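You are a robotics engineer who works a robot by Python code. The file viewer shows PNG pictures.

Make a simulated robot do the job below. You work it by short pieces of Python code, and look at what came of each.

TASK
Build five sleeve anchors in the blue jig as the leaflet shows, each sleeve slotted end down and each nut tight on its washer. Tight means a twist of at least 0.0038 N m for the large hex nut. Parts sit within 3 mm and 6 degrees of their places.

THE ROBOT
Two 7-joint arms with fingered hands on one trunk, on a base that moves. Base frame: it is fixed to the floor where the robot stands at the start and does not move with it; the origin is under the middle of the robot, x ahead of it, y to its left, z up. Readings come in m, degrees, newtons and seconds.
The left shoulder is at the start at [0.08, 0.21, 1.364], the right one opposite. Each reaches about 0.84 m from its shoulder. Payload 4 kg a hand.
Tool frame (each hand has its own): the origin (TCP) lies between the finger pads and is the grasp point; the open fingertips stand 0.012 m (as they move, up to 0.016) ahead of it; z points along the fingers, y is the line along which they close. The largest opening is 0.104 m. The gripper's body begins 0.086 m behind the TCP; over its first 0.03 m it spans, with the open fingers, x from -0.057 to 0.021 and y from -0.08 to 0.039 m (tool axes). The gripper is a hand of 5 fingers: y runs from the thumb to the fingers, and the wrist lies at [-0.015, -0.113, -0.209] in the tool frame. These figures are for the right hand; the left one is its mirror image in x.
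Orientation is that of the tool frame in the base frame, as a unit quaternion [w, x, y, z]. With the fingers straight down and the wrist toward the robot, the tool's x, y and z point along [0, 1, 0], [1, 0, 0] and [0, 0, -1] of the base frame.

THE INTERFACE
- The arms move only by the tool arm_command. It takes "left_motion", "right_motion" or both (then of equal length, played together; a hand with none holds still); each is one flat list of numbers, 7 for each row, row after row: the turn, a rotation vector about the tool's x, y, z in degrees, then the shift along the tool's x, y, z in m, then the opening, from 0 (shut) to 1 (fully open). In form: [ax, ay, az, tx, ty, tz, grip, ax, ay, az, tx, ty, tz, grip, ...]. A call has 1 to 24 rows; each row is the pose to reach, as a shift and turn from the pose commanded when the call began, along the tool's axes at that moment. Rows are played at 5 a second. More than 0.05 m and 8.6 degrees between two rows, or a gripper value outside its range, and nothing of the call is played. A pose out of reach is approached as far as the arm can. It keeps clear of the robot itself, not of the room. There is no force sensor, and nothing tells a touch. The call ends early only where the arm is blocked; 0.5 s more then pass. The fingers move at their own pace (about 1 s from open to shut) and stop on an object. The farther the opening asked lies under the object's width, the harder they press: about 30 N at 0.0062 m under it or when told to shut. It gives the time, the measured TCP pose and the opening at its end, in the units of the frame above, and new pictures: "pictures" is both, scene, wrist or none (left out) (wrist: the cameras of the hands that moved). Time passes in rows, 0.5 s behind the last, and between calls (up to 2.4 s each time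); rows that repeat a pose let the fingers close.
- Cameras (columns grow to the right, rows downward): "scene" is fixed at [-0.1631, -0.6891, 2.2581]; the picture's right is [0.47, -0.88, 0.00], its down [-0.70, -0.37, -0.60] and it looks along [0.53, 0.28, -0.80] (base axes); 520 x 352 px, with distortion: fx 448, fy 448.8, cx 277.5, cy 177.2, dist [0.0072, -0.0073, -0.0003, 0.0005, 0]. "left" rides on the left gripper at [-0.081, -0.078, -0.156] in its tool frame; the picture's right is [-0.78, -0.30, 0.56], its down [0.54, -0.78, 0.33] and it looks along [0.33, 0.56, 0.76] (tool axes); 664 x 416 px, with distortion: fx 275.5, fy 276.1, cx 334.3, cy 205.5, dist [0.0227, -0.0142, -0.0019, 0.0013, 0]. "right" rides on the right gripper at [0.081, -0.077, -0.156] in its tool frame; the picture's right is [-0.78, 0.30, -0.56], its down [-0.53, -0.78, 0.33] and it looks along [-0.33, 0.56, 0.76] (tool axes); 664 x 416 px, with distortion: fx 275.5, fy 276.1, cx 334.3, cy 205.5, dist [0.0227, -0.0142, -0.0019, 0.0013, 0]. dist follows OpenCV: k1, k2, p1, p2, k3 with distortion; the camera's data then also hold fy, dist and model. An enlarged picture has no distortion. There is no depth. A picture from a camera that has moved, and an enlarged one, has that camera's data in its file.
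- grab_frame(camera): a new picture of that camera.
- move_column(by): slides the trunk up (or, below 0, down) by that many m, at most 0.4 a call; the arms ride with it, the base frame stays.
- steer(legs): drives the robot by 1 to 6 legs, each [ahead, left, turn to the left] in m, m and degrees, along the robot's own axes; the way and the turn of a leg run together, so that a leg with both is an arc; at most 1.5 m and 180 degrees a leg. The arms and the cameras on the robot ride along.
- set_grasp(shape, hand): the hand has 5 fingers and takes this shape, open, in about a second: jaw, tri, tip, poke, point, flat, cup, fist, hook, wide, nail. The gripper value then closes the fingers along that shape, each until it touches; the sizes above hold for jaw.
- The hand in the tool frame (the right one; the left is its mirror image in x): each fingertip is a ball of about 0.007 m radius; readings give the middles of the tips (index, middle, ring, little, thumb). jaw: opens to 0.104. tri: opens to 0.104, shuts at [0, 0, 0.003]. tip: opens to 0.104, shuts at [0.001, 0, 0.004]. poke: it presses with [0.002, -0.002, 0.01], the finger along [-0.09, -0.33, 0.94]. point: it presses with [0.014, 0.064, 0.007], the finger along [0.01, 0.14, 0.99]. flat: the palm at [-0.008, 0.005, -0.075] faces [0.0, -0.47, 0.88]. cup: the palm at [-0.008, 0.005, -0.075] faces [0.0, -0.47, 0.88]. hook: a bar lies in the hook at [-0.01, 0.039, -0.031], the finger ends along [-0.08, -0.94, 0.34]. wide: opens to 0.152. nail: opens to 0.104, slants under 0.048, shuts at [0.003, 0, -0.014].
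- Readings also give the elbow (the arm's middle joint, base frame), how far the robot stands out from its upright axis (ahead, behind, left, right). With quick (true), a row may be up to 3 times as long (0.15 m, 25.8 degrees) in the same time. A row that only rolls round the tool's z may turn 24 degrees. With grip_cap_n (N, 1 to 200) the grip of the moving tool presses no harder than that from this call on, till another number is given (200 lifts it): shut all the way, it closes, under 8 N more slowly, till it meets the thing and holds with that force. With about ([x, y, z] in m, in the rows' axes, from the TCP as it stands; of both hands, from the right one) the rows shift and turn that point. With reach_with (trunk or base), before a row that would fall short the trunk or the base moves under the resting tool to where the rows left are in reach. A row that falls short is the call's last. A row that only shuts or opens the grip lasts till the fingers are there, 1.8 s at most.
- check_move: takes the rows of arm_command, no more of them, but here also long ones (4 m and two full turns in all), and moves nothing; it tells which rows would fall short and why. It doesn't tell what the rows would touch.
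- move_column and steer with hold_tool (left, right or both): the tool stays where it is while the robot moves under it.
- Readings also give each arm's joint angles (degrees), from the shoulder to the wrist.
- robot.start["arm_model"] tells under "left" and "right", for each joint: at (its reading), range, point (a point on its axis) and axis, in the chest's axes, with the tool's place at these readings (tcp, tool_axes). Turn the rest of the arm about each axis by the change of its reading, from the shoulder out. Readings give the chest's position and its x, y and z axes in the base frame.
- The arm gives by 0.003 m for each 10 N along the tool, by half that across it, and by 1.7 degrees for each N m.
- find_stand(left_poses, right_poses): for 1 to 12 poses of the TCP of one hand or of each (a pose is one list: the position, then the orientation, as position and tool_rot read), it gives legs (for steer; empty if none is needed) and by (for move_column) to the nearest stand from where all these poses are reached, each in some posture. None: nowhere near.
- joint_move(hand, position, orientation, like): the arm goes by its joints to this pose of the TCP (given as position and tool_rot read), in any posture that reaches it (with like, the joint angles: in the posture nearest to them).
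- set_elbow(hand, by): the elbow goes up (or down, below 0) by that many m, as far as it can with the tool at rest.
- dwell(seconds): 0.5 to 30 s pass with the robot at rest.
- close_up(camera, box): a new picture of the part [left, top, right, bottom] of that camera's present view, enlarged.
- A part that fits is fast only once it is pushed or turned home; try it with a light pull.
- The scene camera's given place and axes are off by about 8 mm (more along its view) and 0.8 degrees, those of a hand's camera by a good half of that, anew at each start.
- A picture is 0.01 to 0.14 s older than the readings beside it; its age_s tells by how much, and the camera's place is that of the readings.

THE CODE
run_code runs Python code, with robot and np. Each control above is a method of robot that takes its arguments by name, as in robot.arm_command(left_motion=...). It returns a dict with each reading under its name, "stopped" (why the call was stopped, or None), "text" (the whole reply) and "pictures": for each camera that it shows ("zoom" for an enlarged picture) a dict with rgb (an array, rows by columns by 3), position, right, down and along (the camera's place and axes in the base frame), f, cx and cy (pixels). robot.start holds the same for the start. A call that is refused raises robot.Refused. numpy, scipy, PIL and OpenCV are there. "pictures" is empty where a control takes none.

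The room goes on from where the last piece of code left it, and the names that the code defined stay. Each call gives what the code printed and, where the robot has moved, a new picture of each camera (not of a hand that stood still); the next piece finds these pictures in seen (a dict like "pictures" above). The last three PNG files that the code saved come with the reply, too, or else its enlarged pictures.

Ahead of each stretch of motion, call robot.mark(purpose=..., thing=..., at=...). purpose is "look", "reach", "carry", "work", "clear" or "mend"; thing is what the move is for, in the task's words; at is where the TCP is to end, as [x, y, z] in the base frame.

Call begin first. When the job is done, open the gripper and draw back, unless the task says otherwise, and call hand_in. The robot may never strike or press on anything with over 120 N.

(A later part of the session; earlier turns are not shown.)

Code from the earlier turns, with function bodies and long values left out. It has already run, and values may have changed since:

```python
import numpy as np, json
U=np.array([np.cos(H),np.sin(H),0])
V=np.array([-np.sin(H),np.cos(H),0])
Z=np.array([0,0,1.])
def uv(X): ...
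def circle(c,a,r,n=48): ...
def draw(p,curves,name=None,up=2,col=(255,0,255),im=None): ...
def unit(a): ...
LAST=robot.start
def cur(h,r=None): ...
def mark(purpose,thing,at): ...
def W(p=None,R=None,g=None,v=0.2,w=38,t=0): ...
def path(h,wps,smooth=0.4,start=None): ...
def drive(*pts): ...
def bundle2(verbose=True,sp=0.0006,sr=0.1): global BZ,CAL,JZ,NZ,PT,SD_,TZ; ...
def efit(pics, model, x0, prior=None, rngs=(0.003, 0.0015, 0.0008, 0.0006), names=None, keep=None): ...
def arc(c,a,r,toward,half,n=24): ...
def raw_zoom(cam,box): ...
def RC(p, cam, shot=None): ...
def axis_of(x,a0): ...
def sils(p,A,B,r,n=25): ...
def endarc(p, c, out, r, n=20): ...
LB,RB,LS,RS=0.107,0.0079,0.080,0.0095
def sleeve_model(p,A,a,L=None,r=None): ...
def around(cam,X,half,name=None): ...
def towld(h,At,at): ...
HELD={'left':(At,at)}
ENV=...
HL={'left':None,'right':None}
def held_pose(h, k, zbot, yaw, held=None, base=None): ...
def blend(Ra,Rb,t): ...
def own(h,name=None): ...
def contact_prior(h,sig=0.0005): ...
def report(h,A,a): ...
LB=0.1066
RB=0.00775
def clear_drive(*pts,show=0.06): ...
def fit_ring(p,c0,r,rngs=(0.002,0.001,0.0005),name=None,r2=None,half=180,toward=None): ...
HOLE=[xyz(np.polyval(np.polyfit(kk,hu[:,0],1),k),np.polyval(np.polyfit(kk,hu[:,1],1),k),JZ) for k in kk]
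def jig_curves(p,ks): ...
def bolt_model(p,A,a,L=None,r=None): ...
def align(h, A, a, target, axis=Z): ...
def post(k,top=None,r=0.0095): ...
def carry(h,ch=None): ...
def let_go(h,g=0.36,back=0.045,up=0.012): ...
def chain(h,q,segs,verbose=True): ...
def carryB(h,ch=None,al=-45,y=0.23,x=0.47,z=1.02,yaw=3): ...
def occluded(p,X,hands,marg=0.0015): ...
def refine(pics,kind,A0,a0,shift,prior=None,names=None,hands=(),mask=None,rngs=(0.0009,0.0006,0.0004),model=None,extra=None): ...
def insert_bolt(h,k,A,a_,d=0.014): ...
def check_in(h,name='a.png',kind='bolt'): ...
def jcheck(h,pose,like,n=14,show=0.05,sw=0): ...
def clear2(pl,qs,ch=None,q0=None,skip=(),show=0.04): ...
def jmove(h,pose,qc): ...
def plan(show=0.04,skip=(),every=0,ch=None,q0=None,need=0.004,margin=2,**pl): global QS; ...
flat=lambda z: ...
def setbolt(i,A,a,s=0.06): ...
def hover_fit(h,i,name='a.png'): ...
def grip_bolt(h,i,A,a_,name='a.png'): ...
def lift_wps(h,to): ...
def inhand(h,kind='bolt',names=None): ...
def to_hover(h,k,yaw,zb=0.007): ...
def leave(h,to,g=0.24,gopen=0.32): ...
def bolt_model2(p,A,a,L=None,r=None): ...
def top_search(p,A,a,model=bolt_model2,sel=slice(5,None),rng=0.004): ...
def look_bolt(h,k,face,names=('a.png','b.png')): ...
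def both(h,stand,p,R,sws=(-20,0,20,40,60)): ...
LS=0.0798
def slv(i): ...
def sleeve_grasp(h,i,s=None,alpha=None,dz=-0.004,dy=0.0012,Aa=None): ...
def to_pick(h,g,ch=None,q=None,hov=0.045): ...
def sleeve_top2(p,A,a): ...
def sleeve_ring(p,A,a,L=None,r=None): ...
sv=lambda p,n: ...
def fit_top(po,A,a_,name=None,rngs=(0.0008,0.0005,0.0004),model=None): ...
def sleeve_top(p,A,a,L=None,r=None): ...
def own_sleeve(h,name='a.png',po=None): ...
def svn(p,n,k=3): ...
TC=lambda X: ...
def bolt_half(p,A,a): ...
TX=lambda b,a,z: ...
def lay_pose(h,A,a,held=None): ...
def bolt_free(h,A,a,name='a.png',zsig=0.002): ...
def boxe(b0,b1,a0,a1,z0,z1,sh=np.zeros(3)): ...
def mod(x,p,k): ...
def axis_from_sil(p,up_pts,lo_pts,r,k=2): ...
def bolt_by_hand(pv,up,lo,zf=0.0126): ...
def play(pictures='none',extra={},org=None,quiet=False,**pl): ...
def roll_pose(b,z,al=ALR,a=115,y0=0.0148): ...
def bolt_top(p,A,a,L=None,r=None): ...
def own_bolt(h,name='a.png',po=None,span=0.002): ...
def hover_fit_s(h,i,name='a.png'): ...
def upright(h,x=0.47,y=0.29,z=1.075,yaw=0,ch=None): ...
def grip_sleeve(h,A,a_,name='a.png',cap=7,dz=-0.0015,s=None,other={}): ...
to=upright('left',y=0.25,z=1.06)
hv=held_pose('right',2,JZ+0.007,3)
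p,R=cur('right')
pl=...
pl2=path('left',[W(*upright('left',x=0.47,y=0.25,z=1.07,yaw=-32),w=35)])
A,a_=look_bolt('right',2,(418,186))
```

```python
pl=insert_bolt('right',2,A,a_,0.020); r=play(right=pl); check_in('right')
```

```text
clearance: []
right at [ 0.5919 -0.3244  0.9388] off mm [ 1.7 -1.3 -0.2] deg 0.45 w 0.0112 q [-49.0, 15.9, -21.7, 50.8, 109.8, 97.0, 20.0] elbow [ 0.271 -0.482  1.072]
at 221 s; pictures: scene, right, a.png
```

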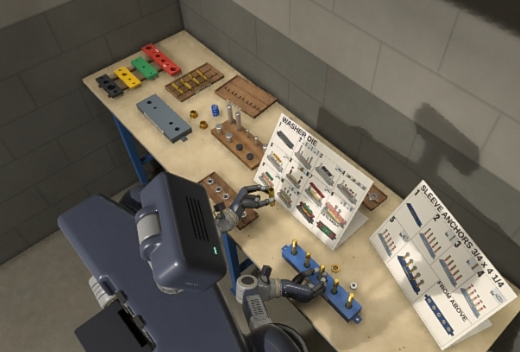

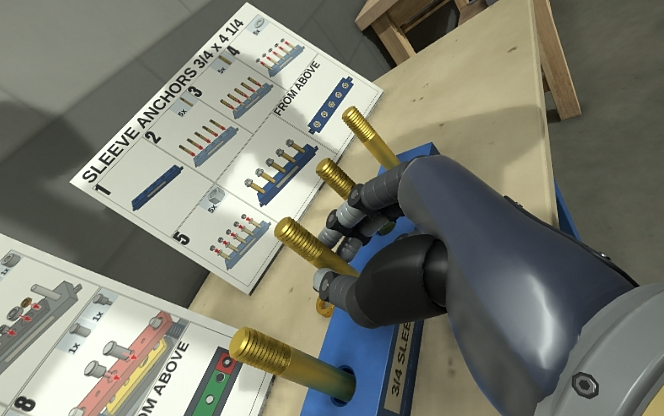

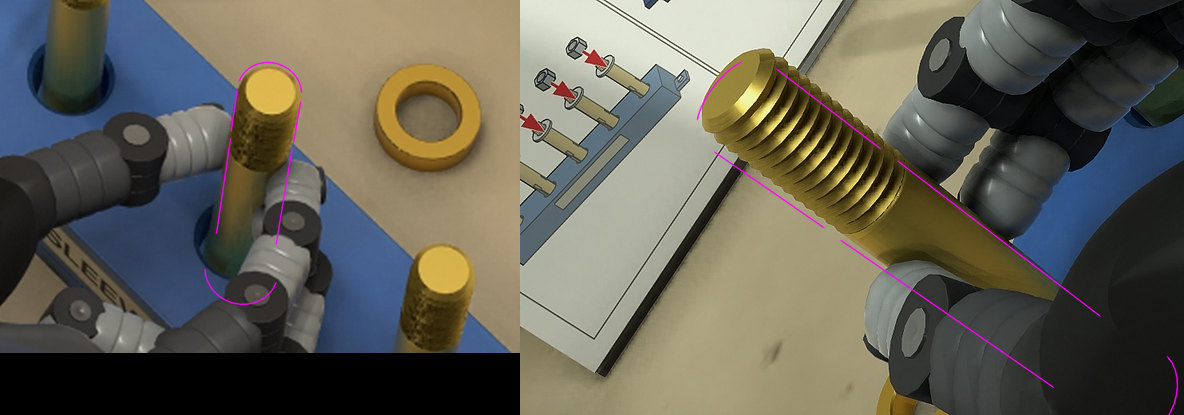

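```python
ENV['b2']=post(2); HL['right']=None; BT=0.9762
to=carryB('right',y=0.26,z=1.03); p,R=cur('right')
pr=path('right',[W(p+0.001*Z,g=0.3,t=0.6),W(t=0.1),W(p-0.04*U+0.018*Z,v=0.09),W(p-0.075*U+0.075*Z+0.1*((to[0]-p)@V)*V,blend(R,to[1],0.15),v=0.16),W(*to,0.25)])
if plan(right=pr,margin=0,skip=('b2',),need=0.002):
    mark('clear','cone bolt',to[0]); r=play(right=pr)
    ps=RC(around('scene',[HOLE[0],HOLE[4],HOLE[0]+0.08*Z,HOLE[4]+0.08*Z],0.02),'scene')
    draw(ps,sum([bolt_model(ps,HOLE[k]-0.026*Z,Z) for k in range(5)],[]),'a.png')
    # the tops of the bolts, from the scene camera
    TOP={}
    for k in range(5):
        pk=RC(around('scene',[HOLE[k],HOLE[k]+0.08*Z],0.016),'scene')
        c,info=fit_ring(pk,np.r_[HOLE[k][:2],BT],0.0063,rngs=(0.0015,0.0008,0.0005),name='b.png' if k==0 else None); TOP[k]=c; print(k,(uv(c-HOLE[k])*1000).round(2),info)
```

```text
right 17 rows; end q [-24.  -2.   8. 108. 130.  81. -58.] miss 0.0 limit margin 9.0 (j6 row 8) max step 11.0
clearance: [('right hand b3', 14, 3), ('right hand jig', 18, 0), ('right hand b1', 18, 3), ('right hand table', 35, 0), ('right hand b4', 38, 12)]
17 rows: every row is in reach
right at [ 0.6162 -0.5738  1.0286] off mm [ 1.3  1.1 -1.4] deg 0.39 w 0.0258 q [-23.5, -2.7, 6.3, 108.6, 130.2, 80.9, -57.5] elbow [ 0.191 -0.54   1.068]
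0 [ 0.82  0.15 80.74] ['27/48']
1 [ 1.04  0.59 80.74] ['24/48']
2 [ 0.24  0.05 80.74] ['24/48']
3 [ 1.14  0.61 80.74] ['22/48']
4 [ 0.36  0.15 80.74] ['14/48']
at 226 s; pictures: scene, right, a.png, b.png
```

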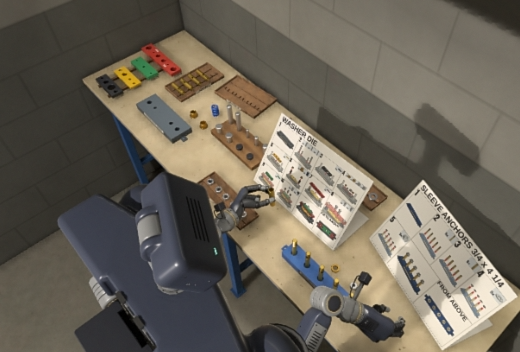

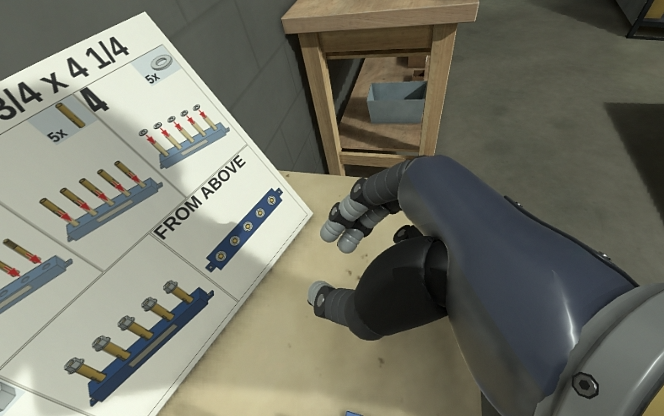

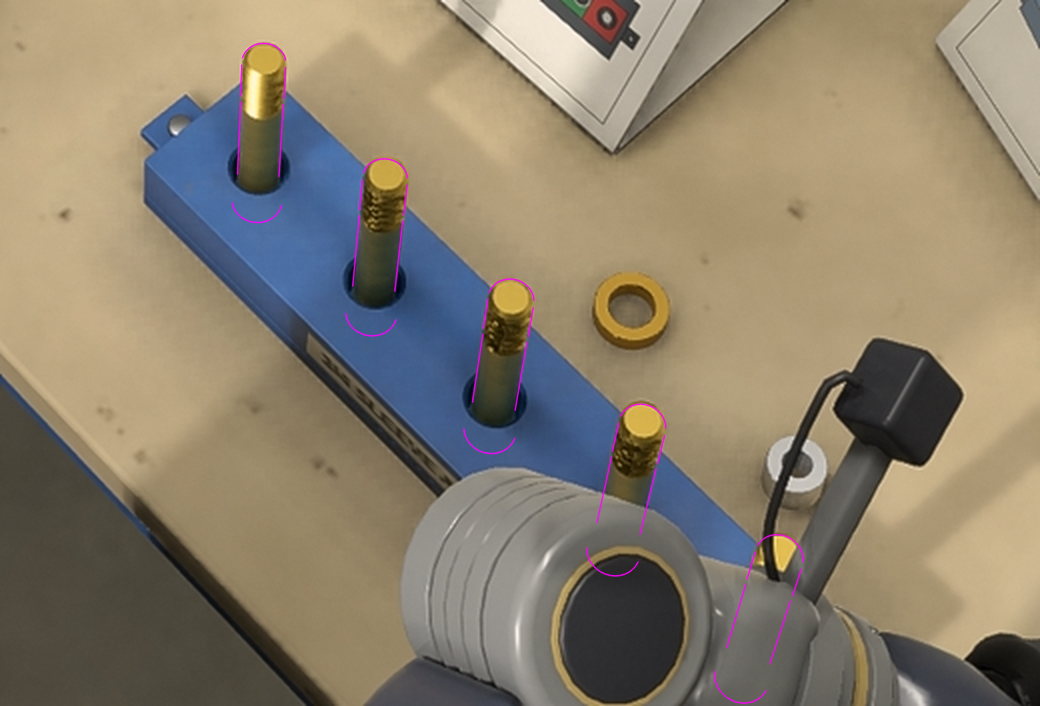

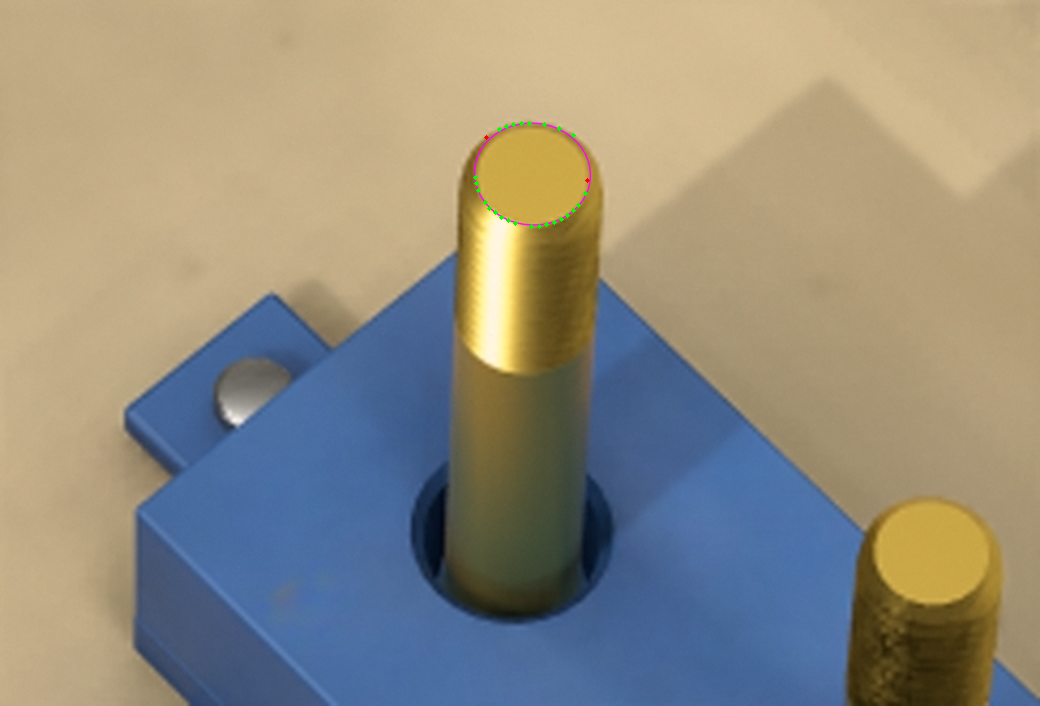

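```python
BT=0.977
A,a_=own_sleeve('left','b.png')
def to_top(h,k,yaw=2,gap=0.006):
    hv=held_pose(h,k,BT+gap,yaw); p,R=cur(h)
    return [W(hv[0]+0.03*Z+0.08*(p-hv[0])*[1,1,0],blend(R,hv[1],0.95),v=0.17),W(hv[0]+0.012*Z,hv[1],v=0.08),W(*hv,v=0.04)]
pl=path('left',to_top('left',0))
if plan(left=pl,margin=0,need=0.002,every=2):
    mark('carry','sleeve',held_pose('left',0,JZ-0.005,2)[0]); r=play(left=pl)
    A,a_=own_sleeve('left','b.png')
    ps=RC(around('scene',[A-0.02*Z,A+a_*LS],0.026),'scene'); draw(ps,sleeve_model(ps,A,a_)+[circle(TOP[0],Z,0.0063)],'a.png')
    print((uv(A-TOP[0])*1000).round(1),np.degrees(uv(a_)[:2]).round(1))
```

```text
['89/124']
left end [ 41.7 -11.6 -10.7] dir [-0.997  0.028 -0.07 ] at x=0 [  0.  -10.4 -13.6] tip dist [29.8, 29.1, 18.4]
left 9 rows; end q [-23.  -1. -25.  79.  91.  87.   8.] miss 0.0 limit margin 28.0 (j6 row 8) max step 18.0
[[-25. -28.  22. 107.  79.  12.  20.]
 [-19. -22.  -2. 103.  85.  41.   6.]
 [-20.  -8. -20.  90.  88.  75.   3.]
 [-23.  -1. -25.  81.  91.  86.   7.]
 [-23.  -1. -25.  79.  91.  87.   8.]]
clearance: [('left held b0', 5, 8), ('left hand b0', 22, 8)]
9 rows: every row is in reach
left at [ 0.6087 -0.1906  1.0218] off mm [-0.7 -1.7 -2.4] deg 0.57 w 0.012 q [-18.9, -1.5, -29.0, 78.9, 90.9, 86.5, 8.2] elbow [ 0.201 -0.09   1.065]
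['97/124']
left end [42.9 -3.2  8.8] dir [-0.987 -0.004 -0.16 ] at x=0 [ 0.  -3.4  1.9] tip dist [17.2, 16.2, 13.4]
[17.3  7.5  2. ] [-4.7 -2.4]
at 228 s; pictures: scene, left, b.png, a.png
```

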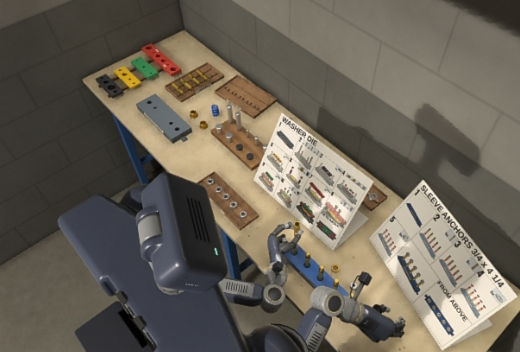

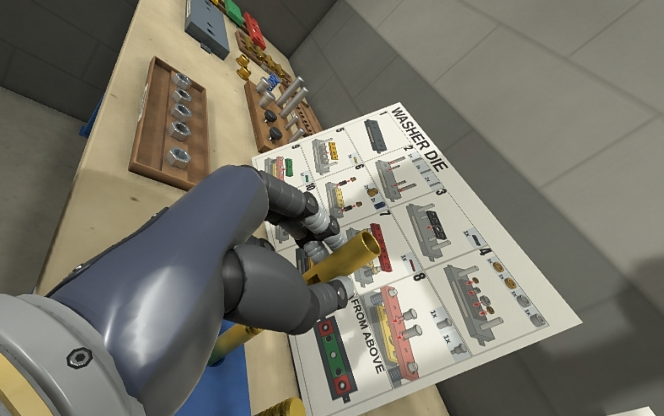

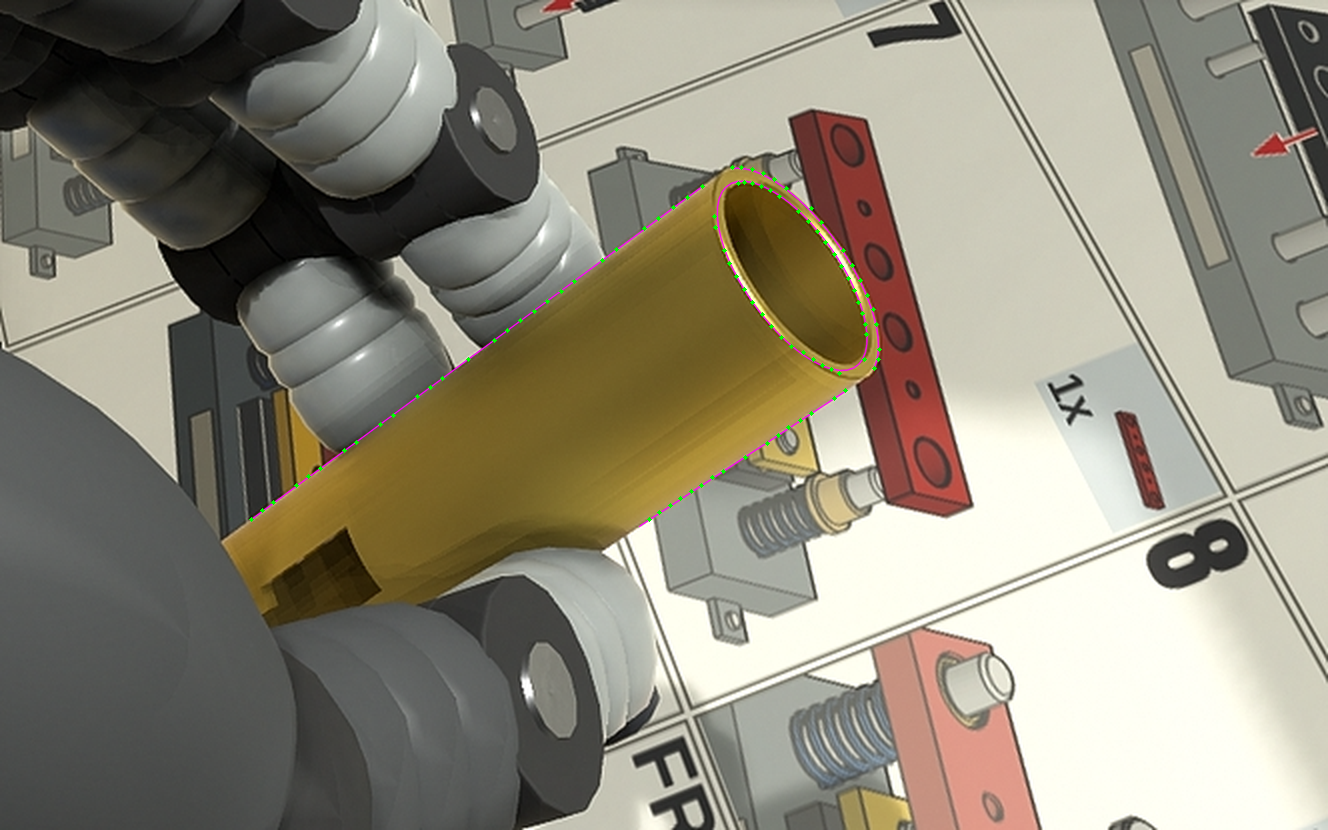

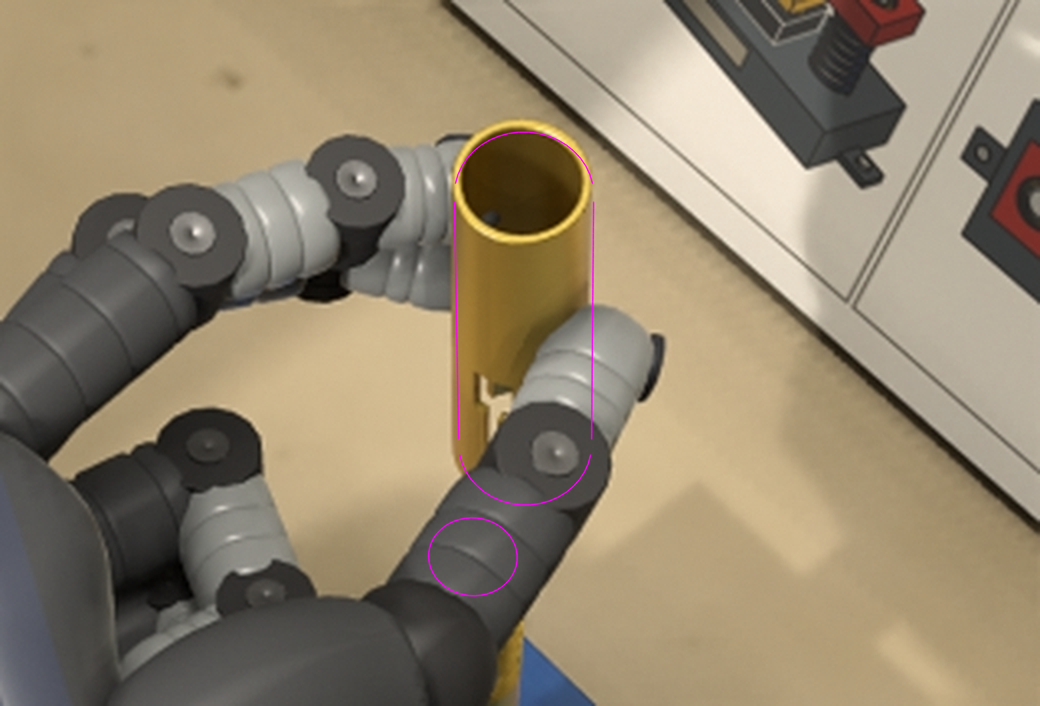

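```python
def own_sleeve(h,name='a.png',po=None):
    po=po or own(h); po['hand']=h; A0,a0=towld(h,*HELD[h]); best=None; cp=contact_prior(h,0.0012)
    def run(A,a_,rngs,name=None):
        pose=lambda x:(A+x[:3]+0.05*(a_-axis_of(x[3:5]*10,a_)),axis_of(x[3:5]*10,a_))
        x,info,sd=efit([po],lambda x,p,k:sleeve_top(p,*pose(x)),np.zeros(5),prior=lambda x:np.r_[x/0.003,cp(*pose(x))],rngs=rngs,names=[name]); return (*pose(x),info)
    for d1 in (-0.04,0,0.04):
        for d2 in (-0.04,0,0.04):
            a1=axis_of(np.array([d1,d2]),a0); A,a_,info=run(A0+0.045*(a0-a1),a1,(0.0015,0.0008,0.0005)); n=int(info[0].split('/')[0])
            if np.linalg.norm(A+0.045*a_-A0-0.045*a0)<0.004 and (best is None or n>best[0]): best=(n,A,a_)
    assert best, 'no plausible fit'
    A,a_,info=run(*best[1:],(0.0005,0.0003),name); print(info); HELD[h]=report(h,A,a_); HL[h]=(*HELD[h],LS,0.0095); return A,a_
def sleeve_scene(p,A,a):
    B=A+LS*a
    return sils(p,A+0.002*a,A+(LS-0.002)*a,RS,40)+[endarc(p,B,a,RS),arc(B-0.0002*a,a,0.0083,B-p['position'],180,40),endarc(p,A,-a,RS)]
def look_sleeve(h,k,names=('a.png','b.png'),sig_own=0.0012):
    A0,a0=towld(h,*HELD[h]); ps=RC(around('scene',[A0-0.01*Z,A0+a0*LS],0.022),'scene'); po=own(h); po['hand']=h
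    # first the top ring in the scene picture
    best=None
    for du in np.arange(-3,3.1,1.5):
        for dv in np.arange(-3,3.1,1.5):
            B=A0+LS*a0+(du*ps['right']+dv*ps['down'])/1000
            x,info,sd=efit([ps],lambda x,p,k_:sleeve_scene(p,B+x[0]*p['right']+x[1]*p['down']-LS*a0,a0)[2:4],[0,0],rngs=(0.0008,0.0004)); n=int(info[0].split('/')[0])
            if best is None or n>best[0]: best=(n,B+x[0]*ps['right']+x[1]*ps['down'])
    sh0=best[1]-A0-LS*a0
    def pose(x): a=axis_of(x[3:5]*10,a0); return A0+sh0+x[:3]+LS*(a0-a),a
    def mod(x,p,k_):
        A,a=pose(x)
        return sleeve_scene(p,A,a) if k_==0 else sleeve_top(p,A-x[5:8],a)
    def keep(p,e,n,k_):
        if k_: return np.ones(len(e),bool)
        return ~occluded(p,np.vstack(sleeve_scene(p,A0+sh0,a0)),[h],-0.0005)
    x,info,sd=efit([ps,po],mod,np.r_[np.zeros(5),sh0],prior=lambda x:np.r_[x[:5]/0.005,x[5:8]/sig_own],rngs=(0.0008,0.0005,0.0004),names=list(names),keep=keep)
    A,a=pose(x); HELD[h]=report(h,A-x[5:8],a); HL[h]=(*HELD[h],LS,0.0095)
    print(info,'reading error',(uv(x[5:8])*1000).round(1),'bottom - bolt top',(uv(A-np.r_[TOP[k][:2],BT])*1000).round(2),'tilt',np.degrees(uv(a)[:2]).round(2),'sd',(sd*1000).round(2)[:5]); return A,a
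for k in range(5): TOP[k]=TOP[k]+(BT-TOP[k][2])*(ps['position']-TOP[k])/(ps['position']-TOP[k])[2]
print([(uv(TOP[k]-HOLE[k])*1000).round(1) for k in range(5)])
A,a_=look_sleeve('left',0)
```

```text
[array([ 0.5, -0.2, 81.5]), array([ 0.7,  0.3, 81.5]), array([-0.1, -0.2, 81.5]), array([ 0.8,  0.4, 81.5]), array([ 0. , -0. , 81.5])]
left end [43.2 -4.4  6.9] dir [-0.992  0.017 -0.125] at x=0 [ 0.  -3.6  1.4] tip dist [17.3, 16.8, 13.2]
['96/160', '104/124'] reading error [0.3 1.2 0.2] bottom - bolt top [16.06  7.76  1.24] tilt [-2.76 -1.12] sd [0.57 0.26 1.03 0.15 0.29]
at 228 s; pictures: a.png, b.png
```

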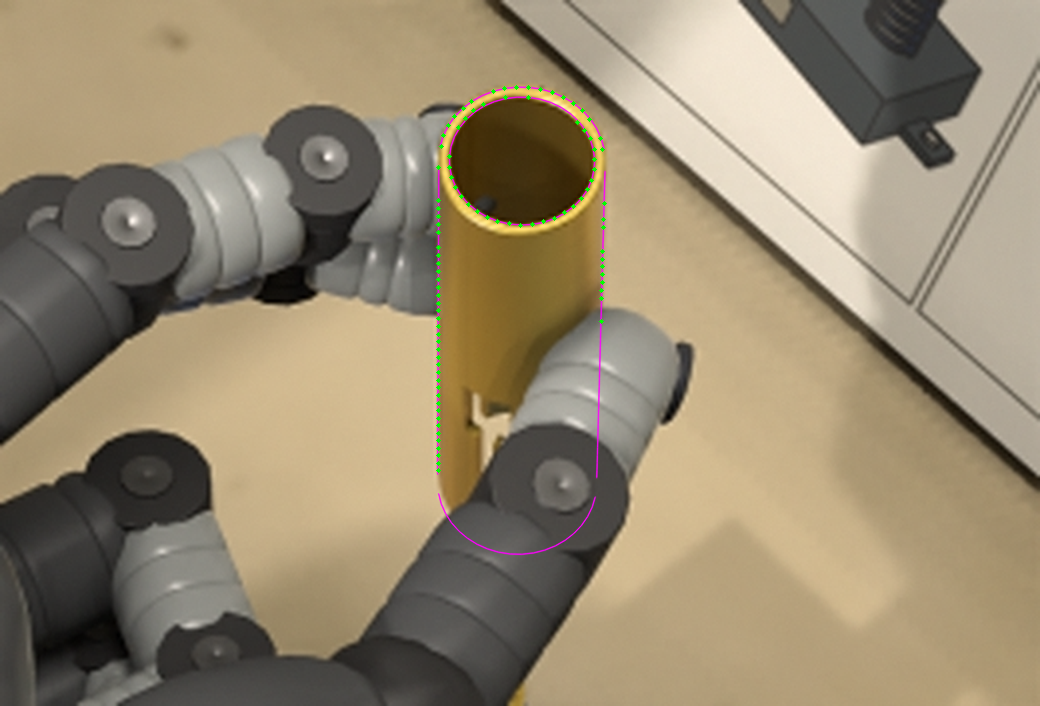

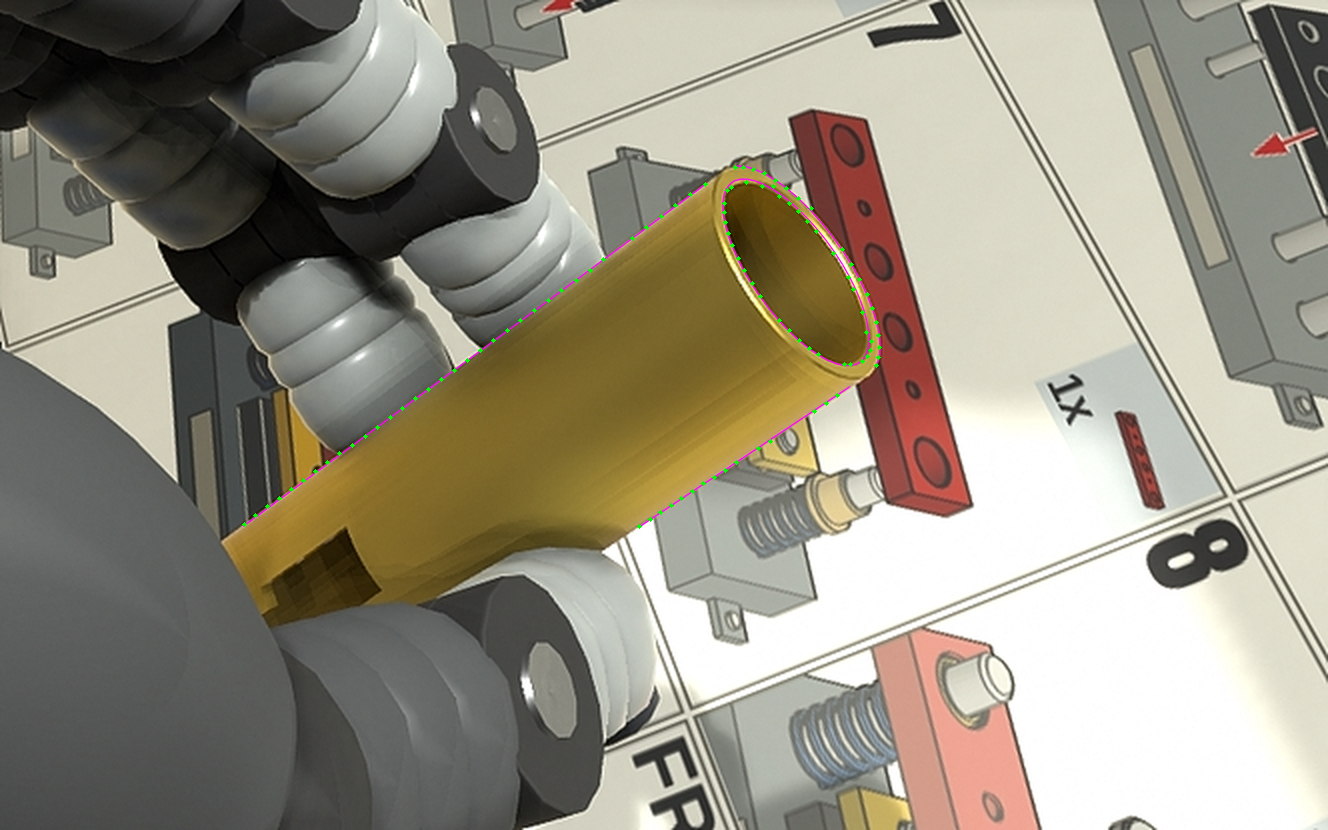

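```python
T1=align('left',A,a_,np.r_[TOP[0][:2],BT+0.003]); p,R=cur('left')
pl=path('left',[W(p+0.003*Z+0.1*(T1[0]-p),v=0.03),W(T1[0]+0.001*Z,T1[1],v=0.04),W(*T1,v=0.02)])
r=play(left=pl); A,a_=look_sleeve('left',0)
svn(raw_zoom('left',[170,280,330,416]),'c.png',2)
```

```text
left at [ 0.5953 -0.1978  1.0236] off mm [ 0.6 -0.3 -0.1] deg 0.24 w 0.0113 q [-19.9, -2.8, -30.2, 82.3, 93.3, 88.3, 5.0] elbow [ 0.2   -0.087  1.066]
code26:43: RuntimeWarning: invalid value encountered in sqrt
  try: sd=np.sqrt(np.diag(np.linalg.inv(s.jac.T@s.jac)))
left end [44.2 -0.8  8.6] dir [-0.991 -0.02  -0.129] at x=0 [ 0.  -1.7  2.8] tip dist [15.3, 14.9, 14.3]
['89/160', '80/124'] reading error [-0.1  1.8  0.8] bottom - bolt top [1.72 4.   2.49] tilt [-0.37 -2.19] sd [0.78 0.36 1.41 0.18 0.46]
at 231 s; pictures: scene, left, a.png, b.png, c.png
```

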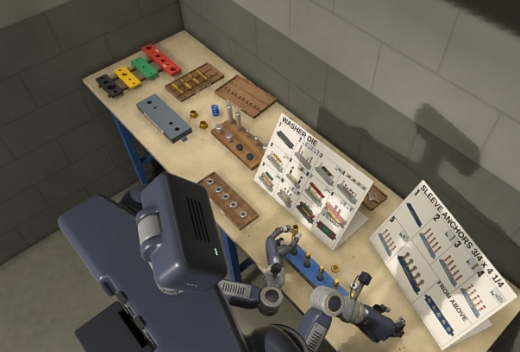

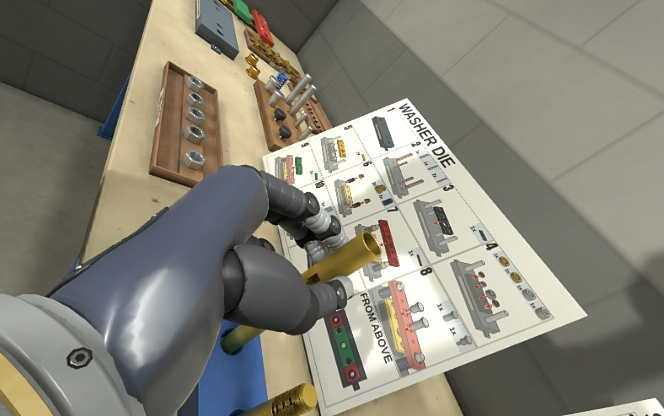

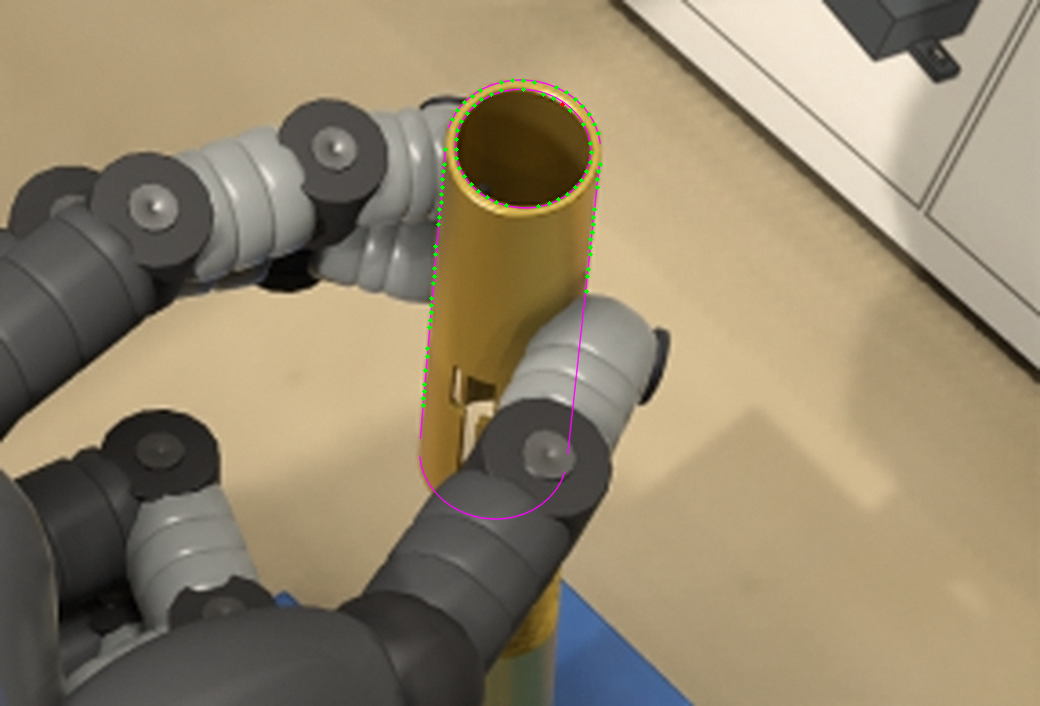

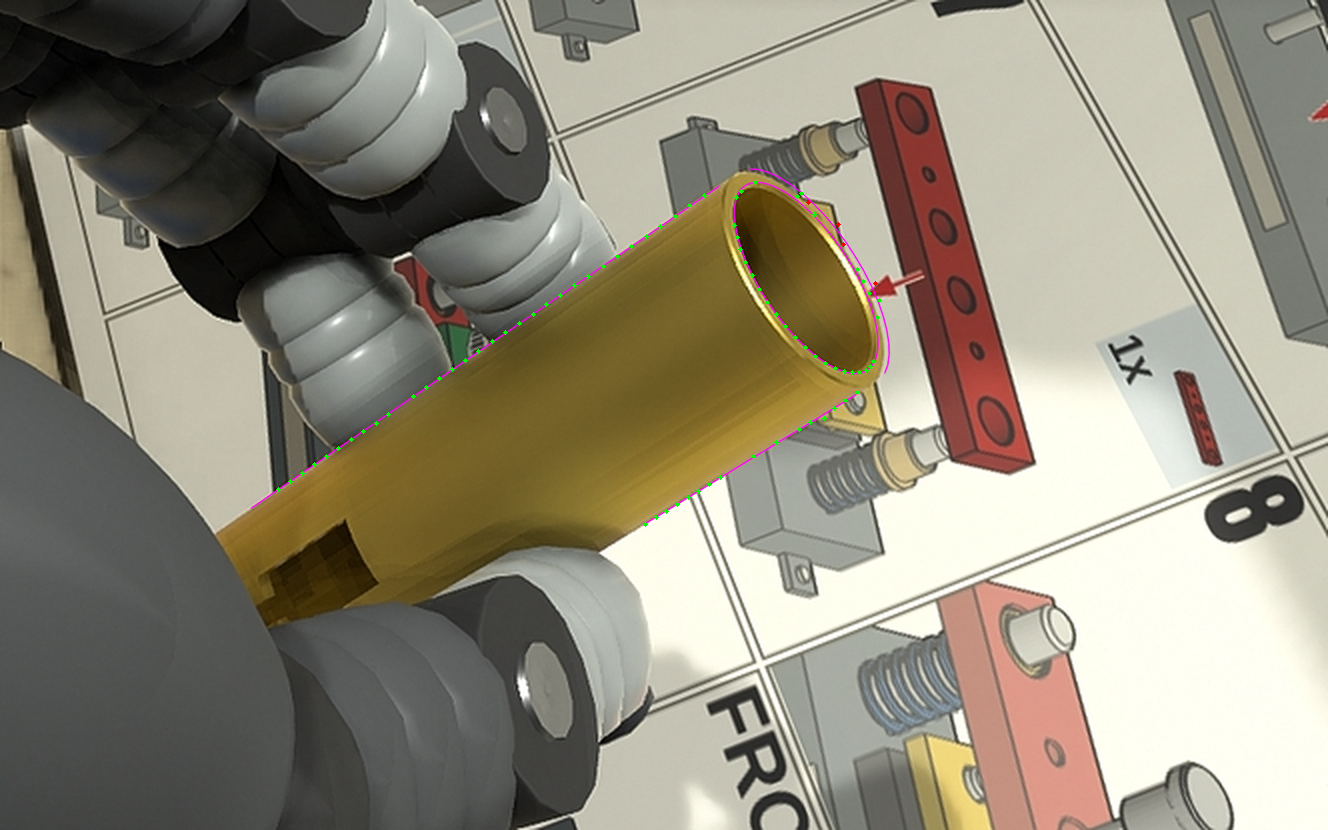

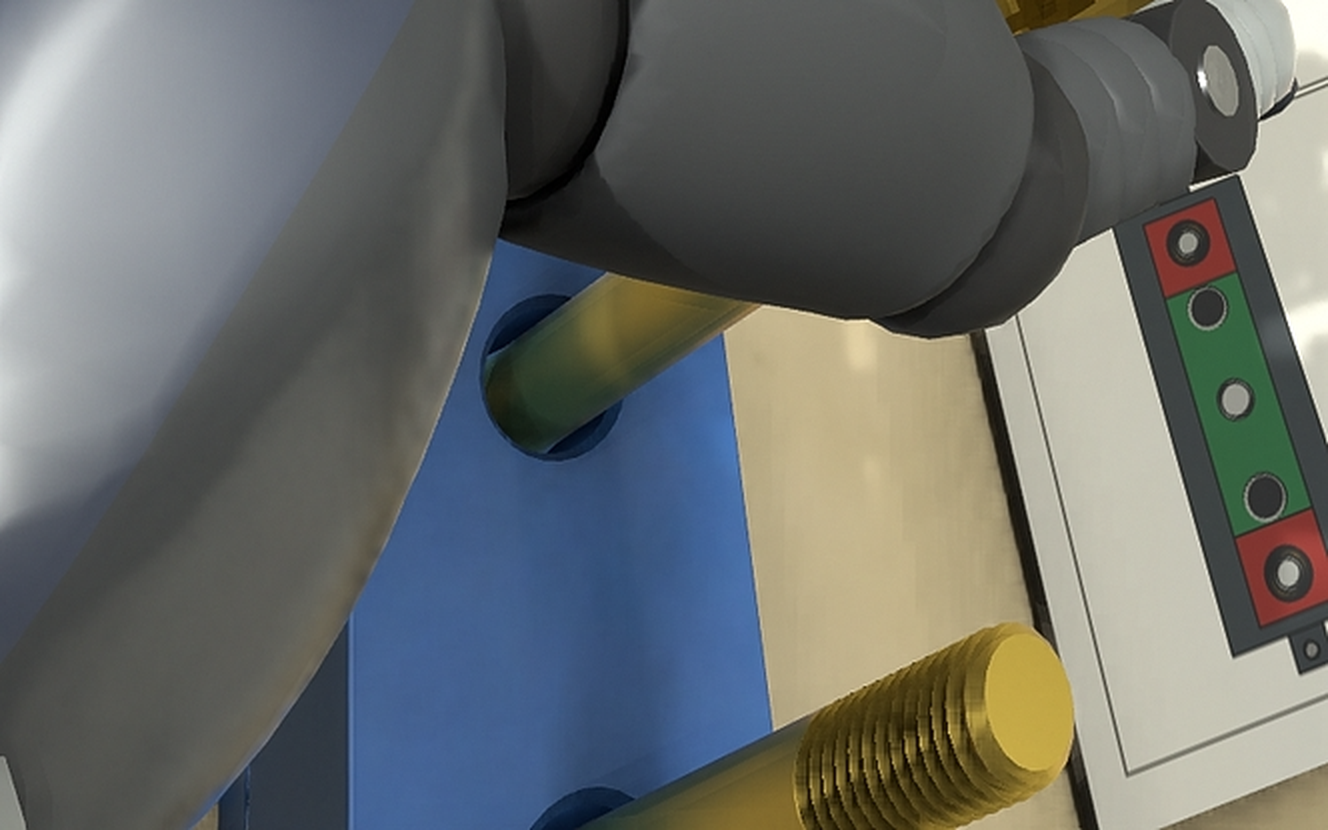

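```python
pj=RC(raw_zoom('left',[170,280,330,416]),'left')
def bolt_up(p,k,z0=0.004,z1=0.048,top=True):
    c=np.r_[TOP[k][:2],JZ]; out=sils(p,c+z0*Z,c+z1*Z,RB,20)
    if top: out+=[circle(np.r_[TOP[k][:2],BT],Z,0.0063)]
    return out
cs=bolt_up(pj,0,top=False)+bolt_up(pj,1)+jig_curves(pj,[0,1])
draw(pj,cs,'a.png')
ps=RC(around('scene',[HOLE[0],HOLE[0]+0.1*Z],0.022),'scene'); draw(ps,bolt_up(ps,0,z1=0.078)+[circle(HOLE[0],Z,0.0116)],'b.png')
print(LAST['left_fingertips'])
```

```text
[[-0.0101, 0.013, 0.0048], [0.0088, 0.0134, 0.0041], [0.0248, -0.0036, -0.0661], [0.0372, -0.005, -0.0704], [-0.0003, -0.016, 0.0028]]
at 231 s; pictures: a.png, b.png
```

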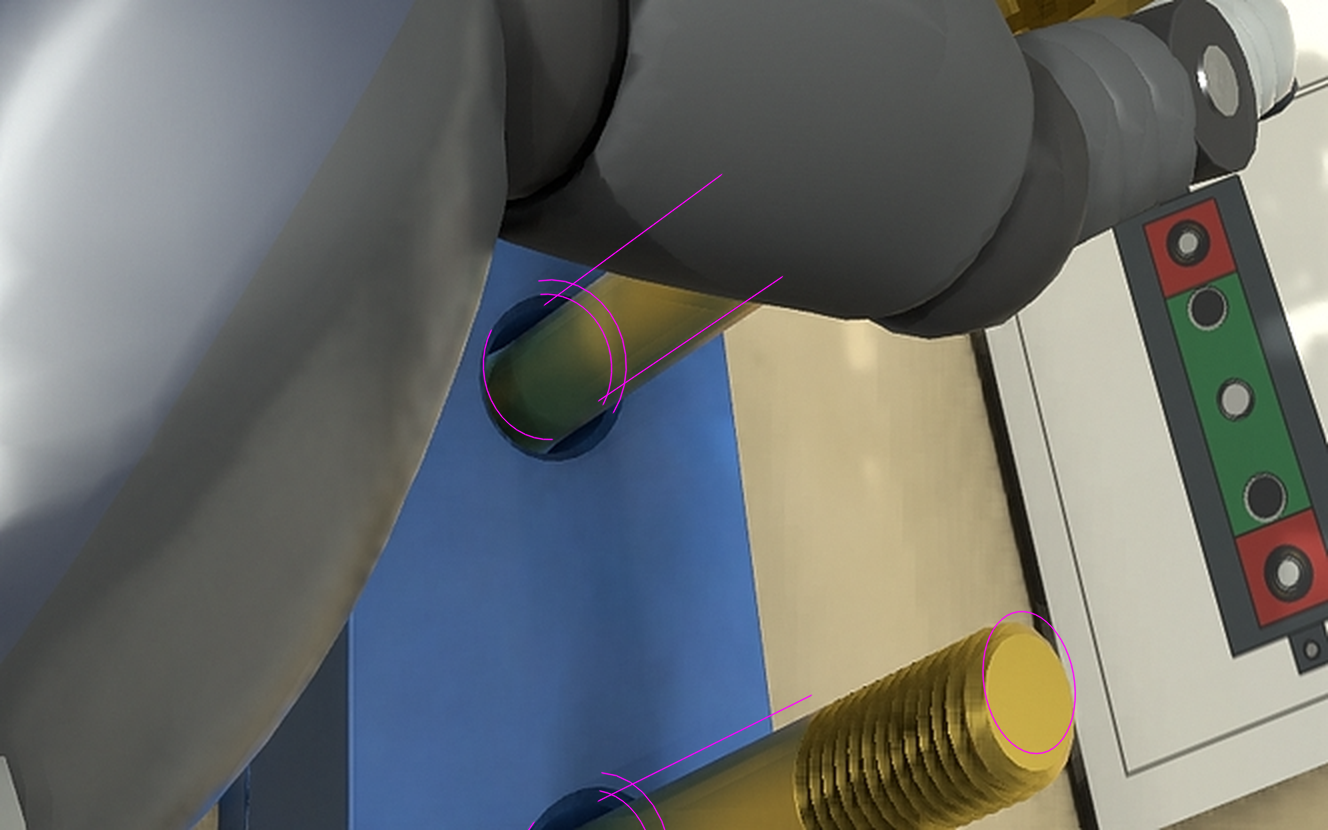

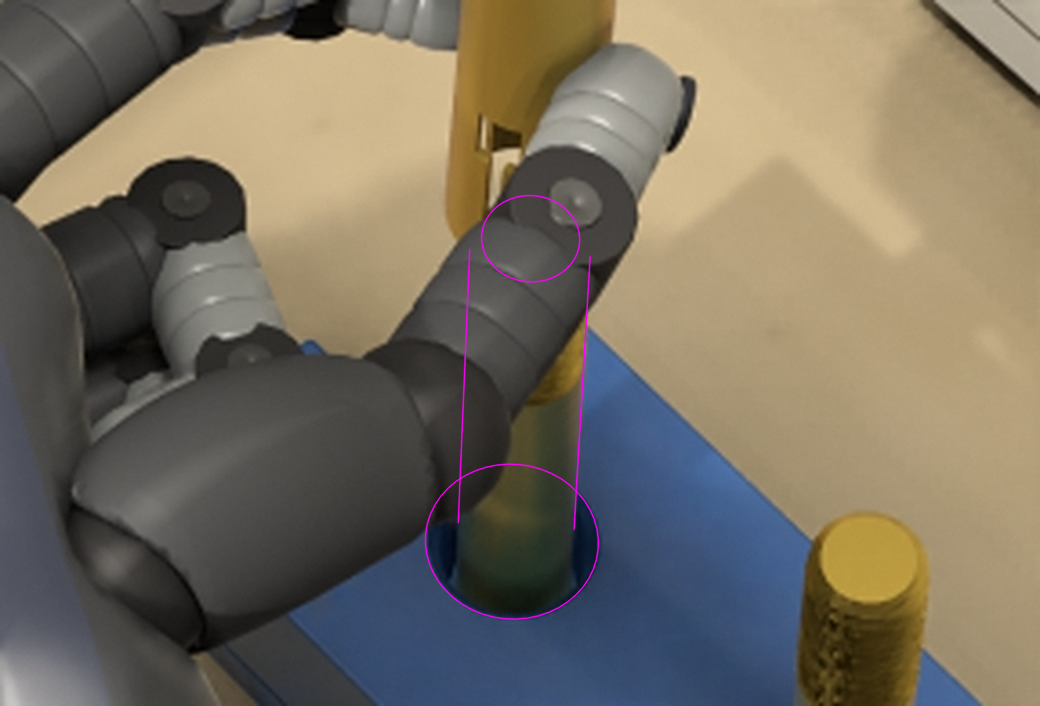

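```python
def start_sleeve(h,k,A,a_,d=0.006):
    T1=align(h,A,a_,np.r_[TOP[k][:2],BT+0.002])
    pl=path(h,[W(*T1,v=0.02,t=0.3),W(t=0.3),W(T1[0]-(0.002+d)*Z,v=0.012)])
    r=play(**{h:pl}); return r
a_m=unit(a_+0.008*V)   # halfway back to the mean lean of the fingers
r=start_sleeve('left',0,A+0.045*(a_-a_m),a_m)
A,a_=look_sleeve('left',0)
```

```text
left at [ 0.5947 -0.1978  1.0166] off mm [0.8 2.3 1.4] deg 0.09 w 0.013 q [-20.1, -2.6, -30.5, 81.5, 94.8, 88.4, 6.7] elbow [ 0.199 -0.085  1.066]
left end [43.9 -4.4  6.9] dir [-0.992  0.018 -0.125] at x=0 [ 0.  -3.6  1.4] tip dist [17.8, 17.2, 12.3]
['85/160', '90/124'] reading error [-0.1  1.1  0.3] bottom - bolt top [-0.71 -1.72 -4.5 ] tilt [0.2 1.8] sd [0.56 0.26 1.01 0.13 0.27]
at 233 s; pictures: scene, left, a.png, b.png
```

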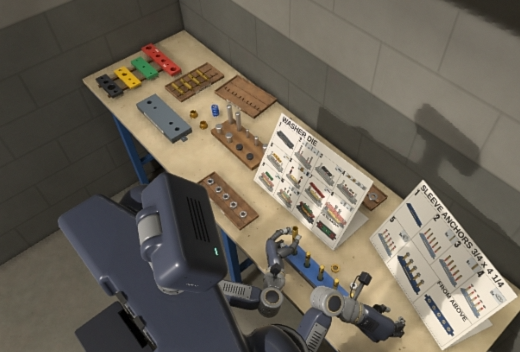

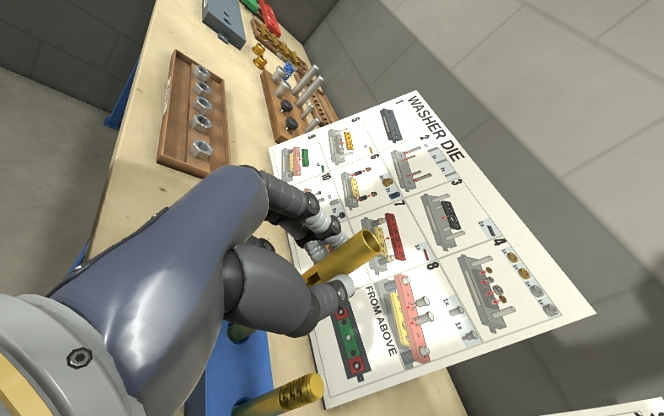

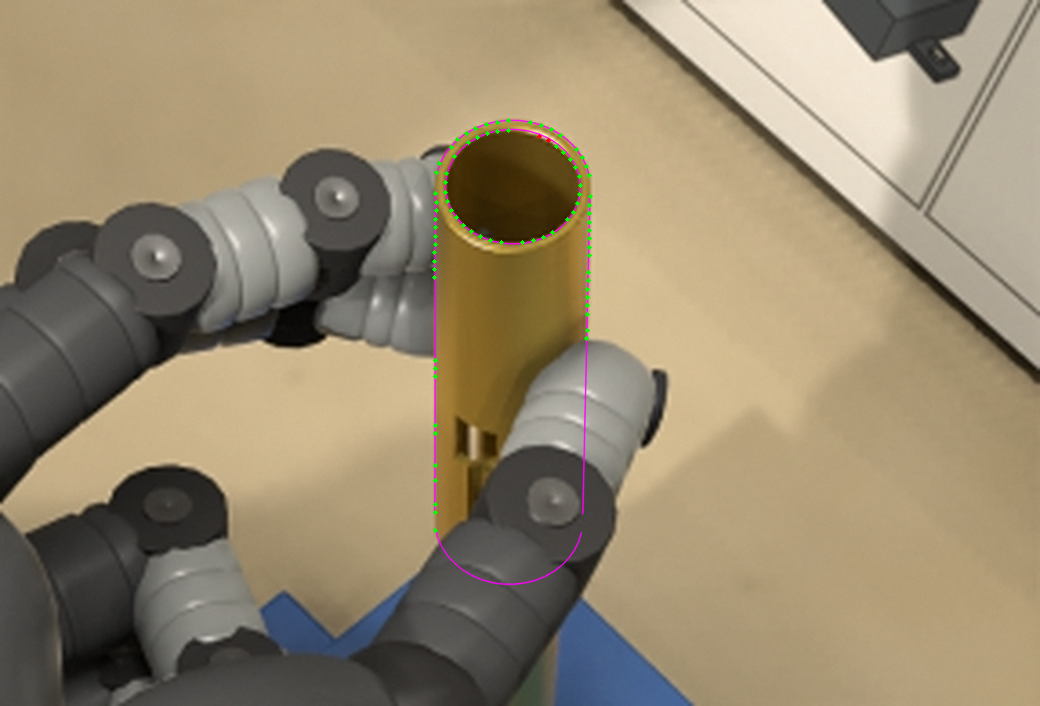

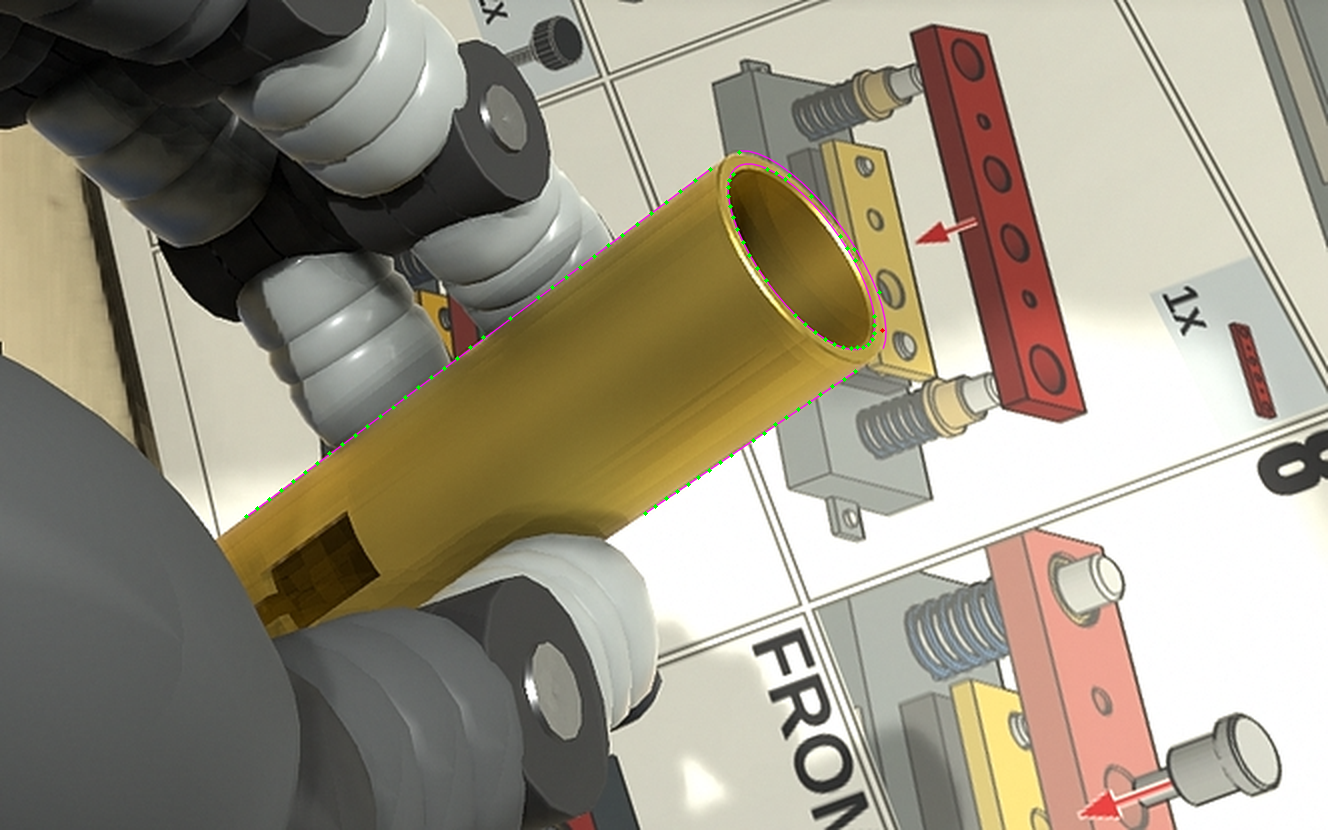

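```python
def slide_sleeve(h,k,A,a_,zb=-0.002):
    am=unit(a_+Z); Am=A+0.045*(a_-am)
    T1=align(h,Am,am,np.r_[HOLE[k][:2],A[2]]); T2=(T1[0]+(JZ+zb-A[2])*Z,T1[1])
    pl=path(h,[W(T1[0]-0.008*Z,T1[1],v=0.025),W(T2[0]+0.012*Z,v=0.05),W(*T2,v=0.025)])
    HL[h]=None
    return pl
pl=slide_sleeve('left',0,A,a_)
if plan(left=pl,margin=0,skip=('b0',),need=0.002):
    r=play(left=pl); A,a_=look_sleeve('left',0); print('foot under jig top',(JZ-A[2])*1000)
```

```text
left 12 rows; end q [-22.   2. -32.  62.  97.  89.  22.] miss 0.0 limit margin 26.0 (j6 row 11) max step 2.0
clearance: [('left hand jig', 13, 11), ('left hand b1', 21, 11), ('left hand table', 30, 11)]
12 rows: every row is in reach
left at [ 0.5955 -0.198   0.938 ] off mm [ 0.8 -0.7  0.4] deg 0.13 w 0.012 q [-21.7, 2.0, -32.0, 62.0, 97.4, 89.2, 21.9] elbow [ 0.219 -0.097  1.064]
left end [44.1 -5.5  4.7] dir [-0.994  0.027 -0.103] at x=0 [ 0.  -4.3  0.1] tip dist [18.5, 18.3, 12.4]
['88/160', '23/124'] reading error [-0.2  1.6  1.2] bottom - bolt top [ -2.17  -2.04 -82.07] tilt [1.42 1.51] sd [1.07 0.49 2.06 0.23 0.41]
foot under jig top 0.5298528715885764
at 235 s; pictures: scene, left, a.png, b.png
```

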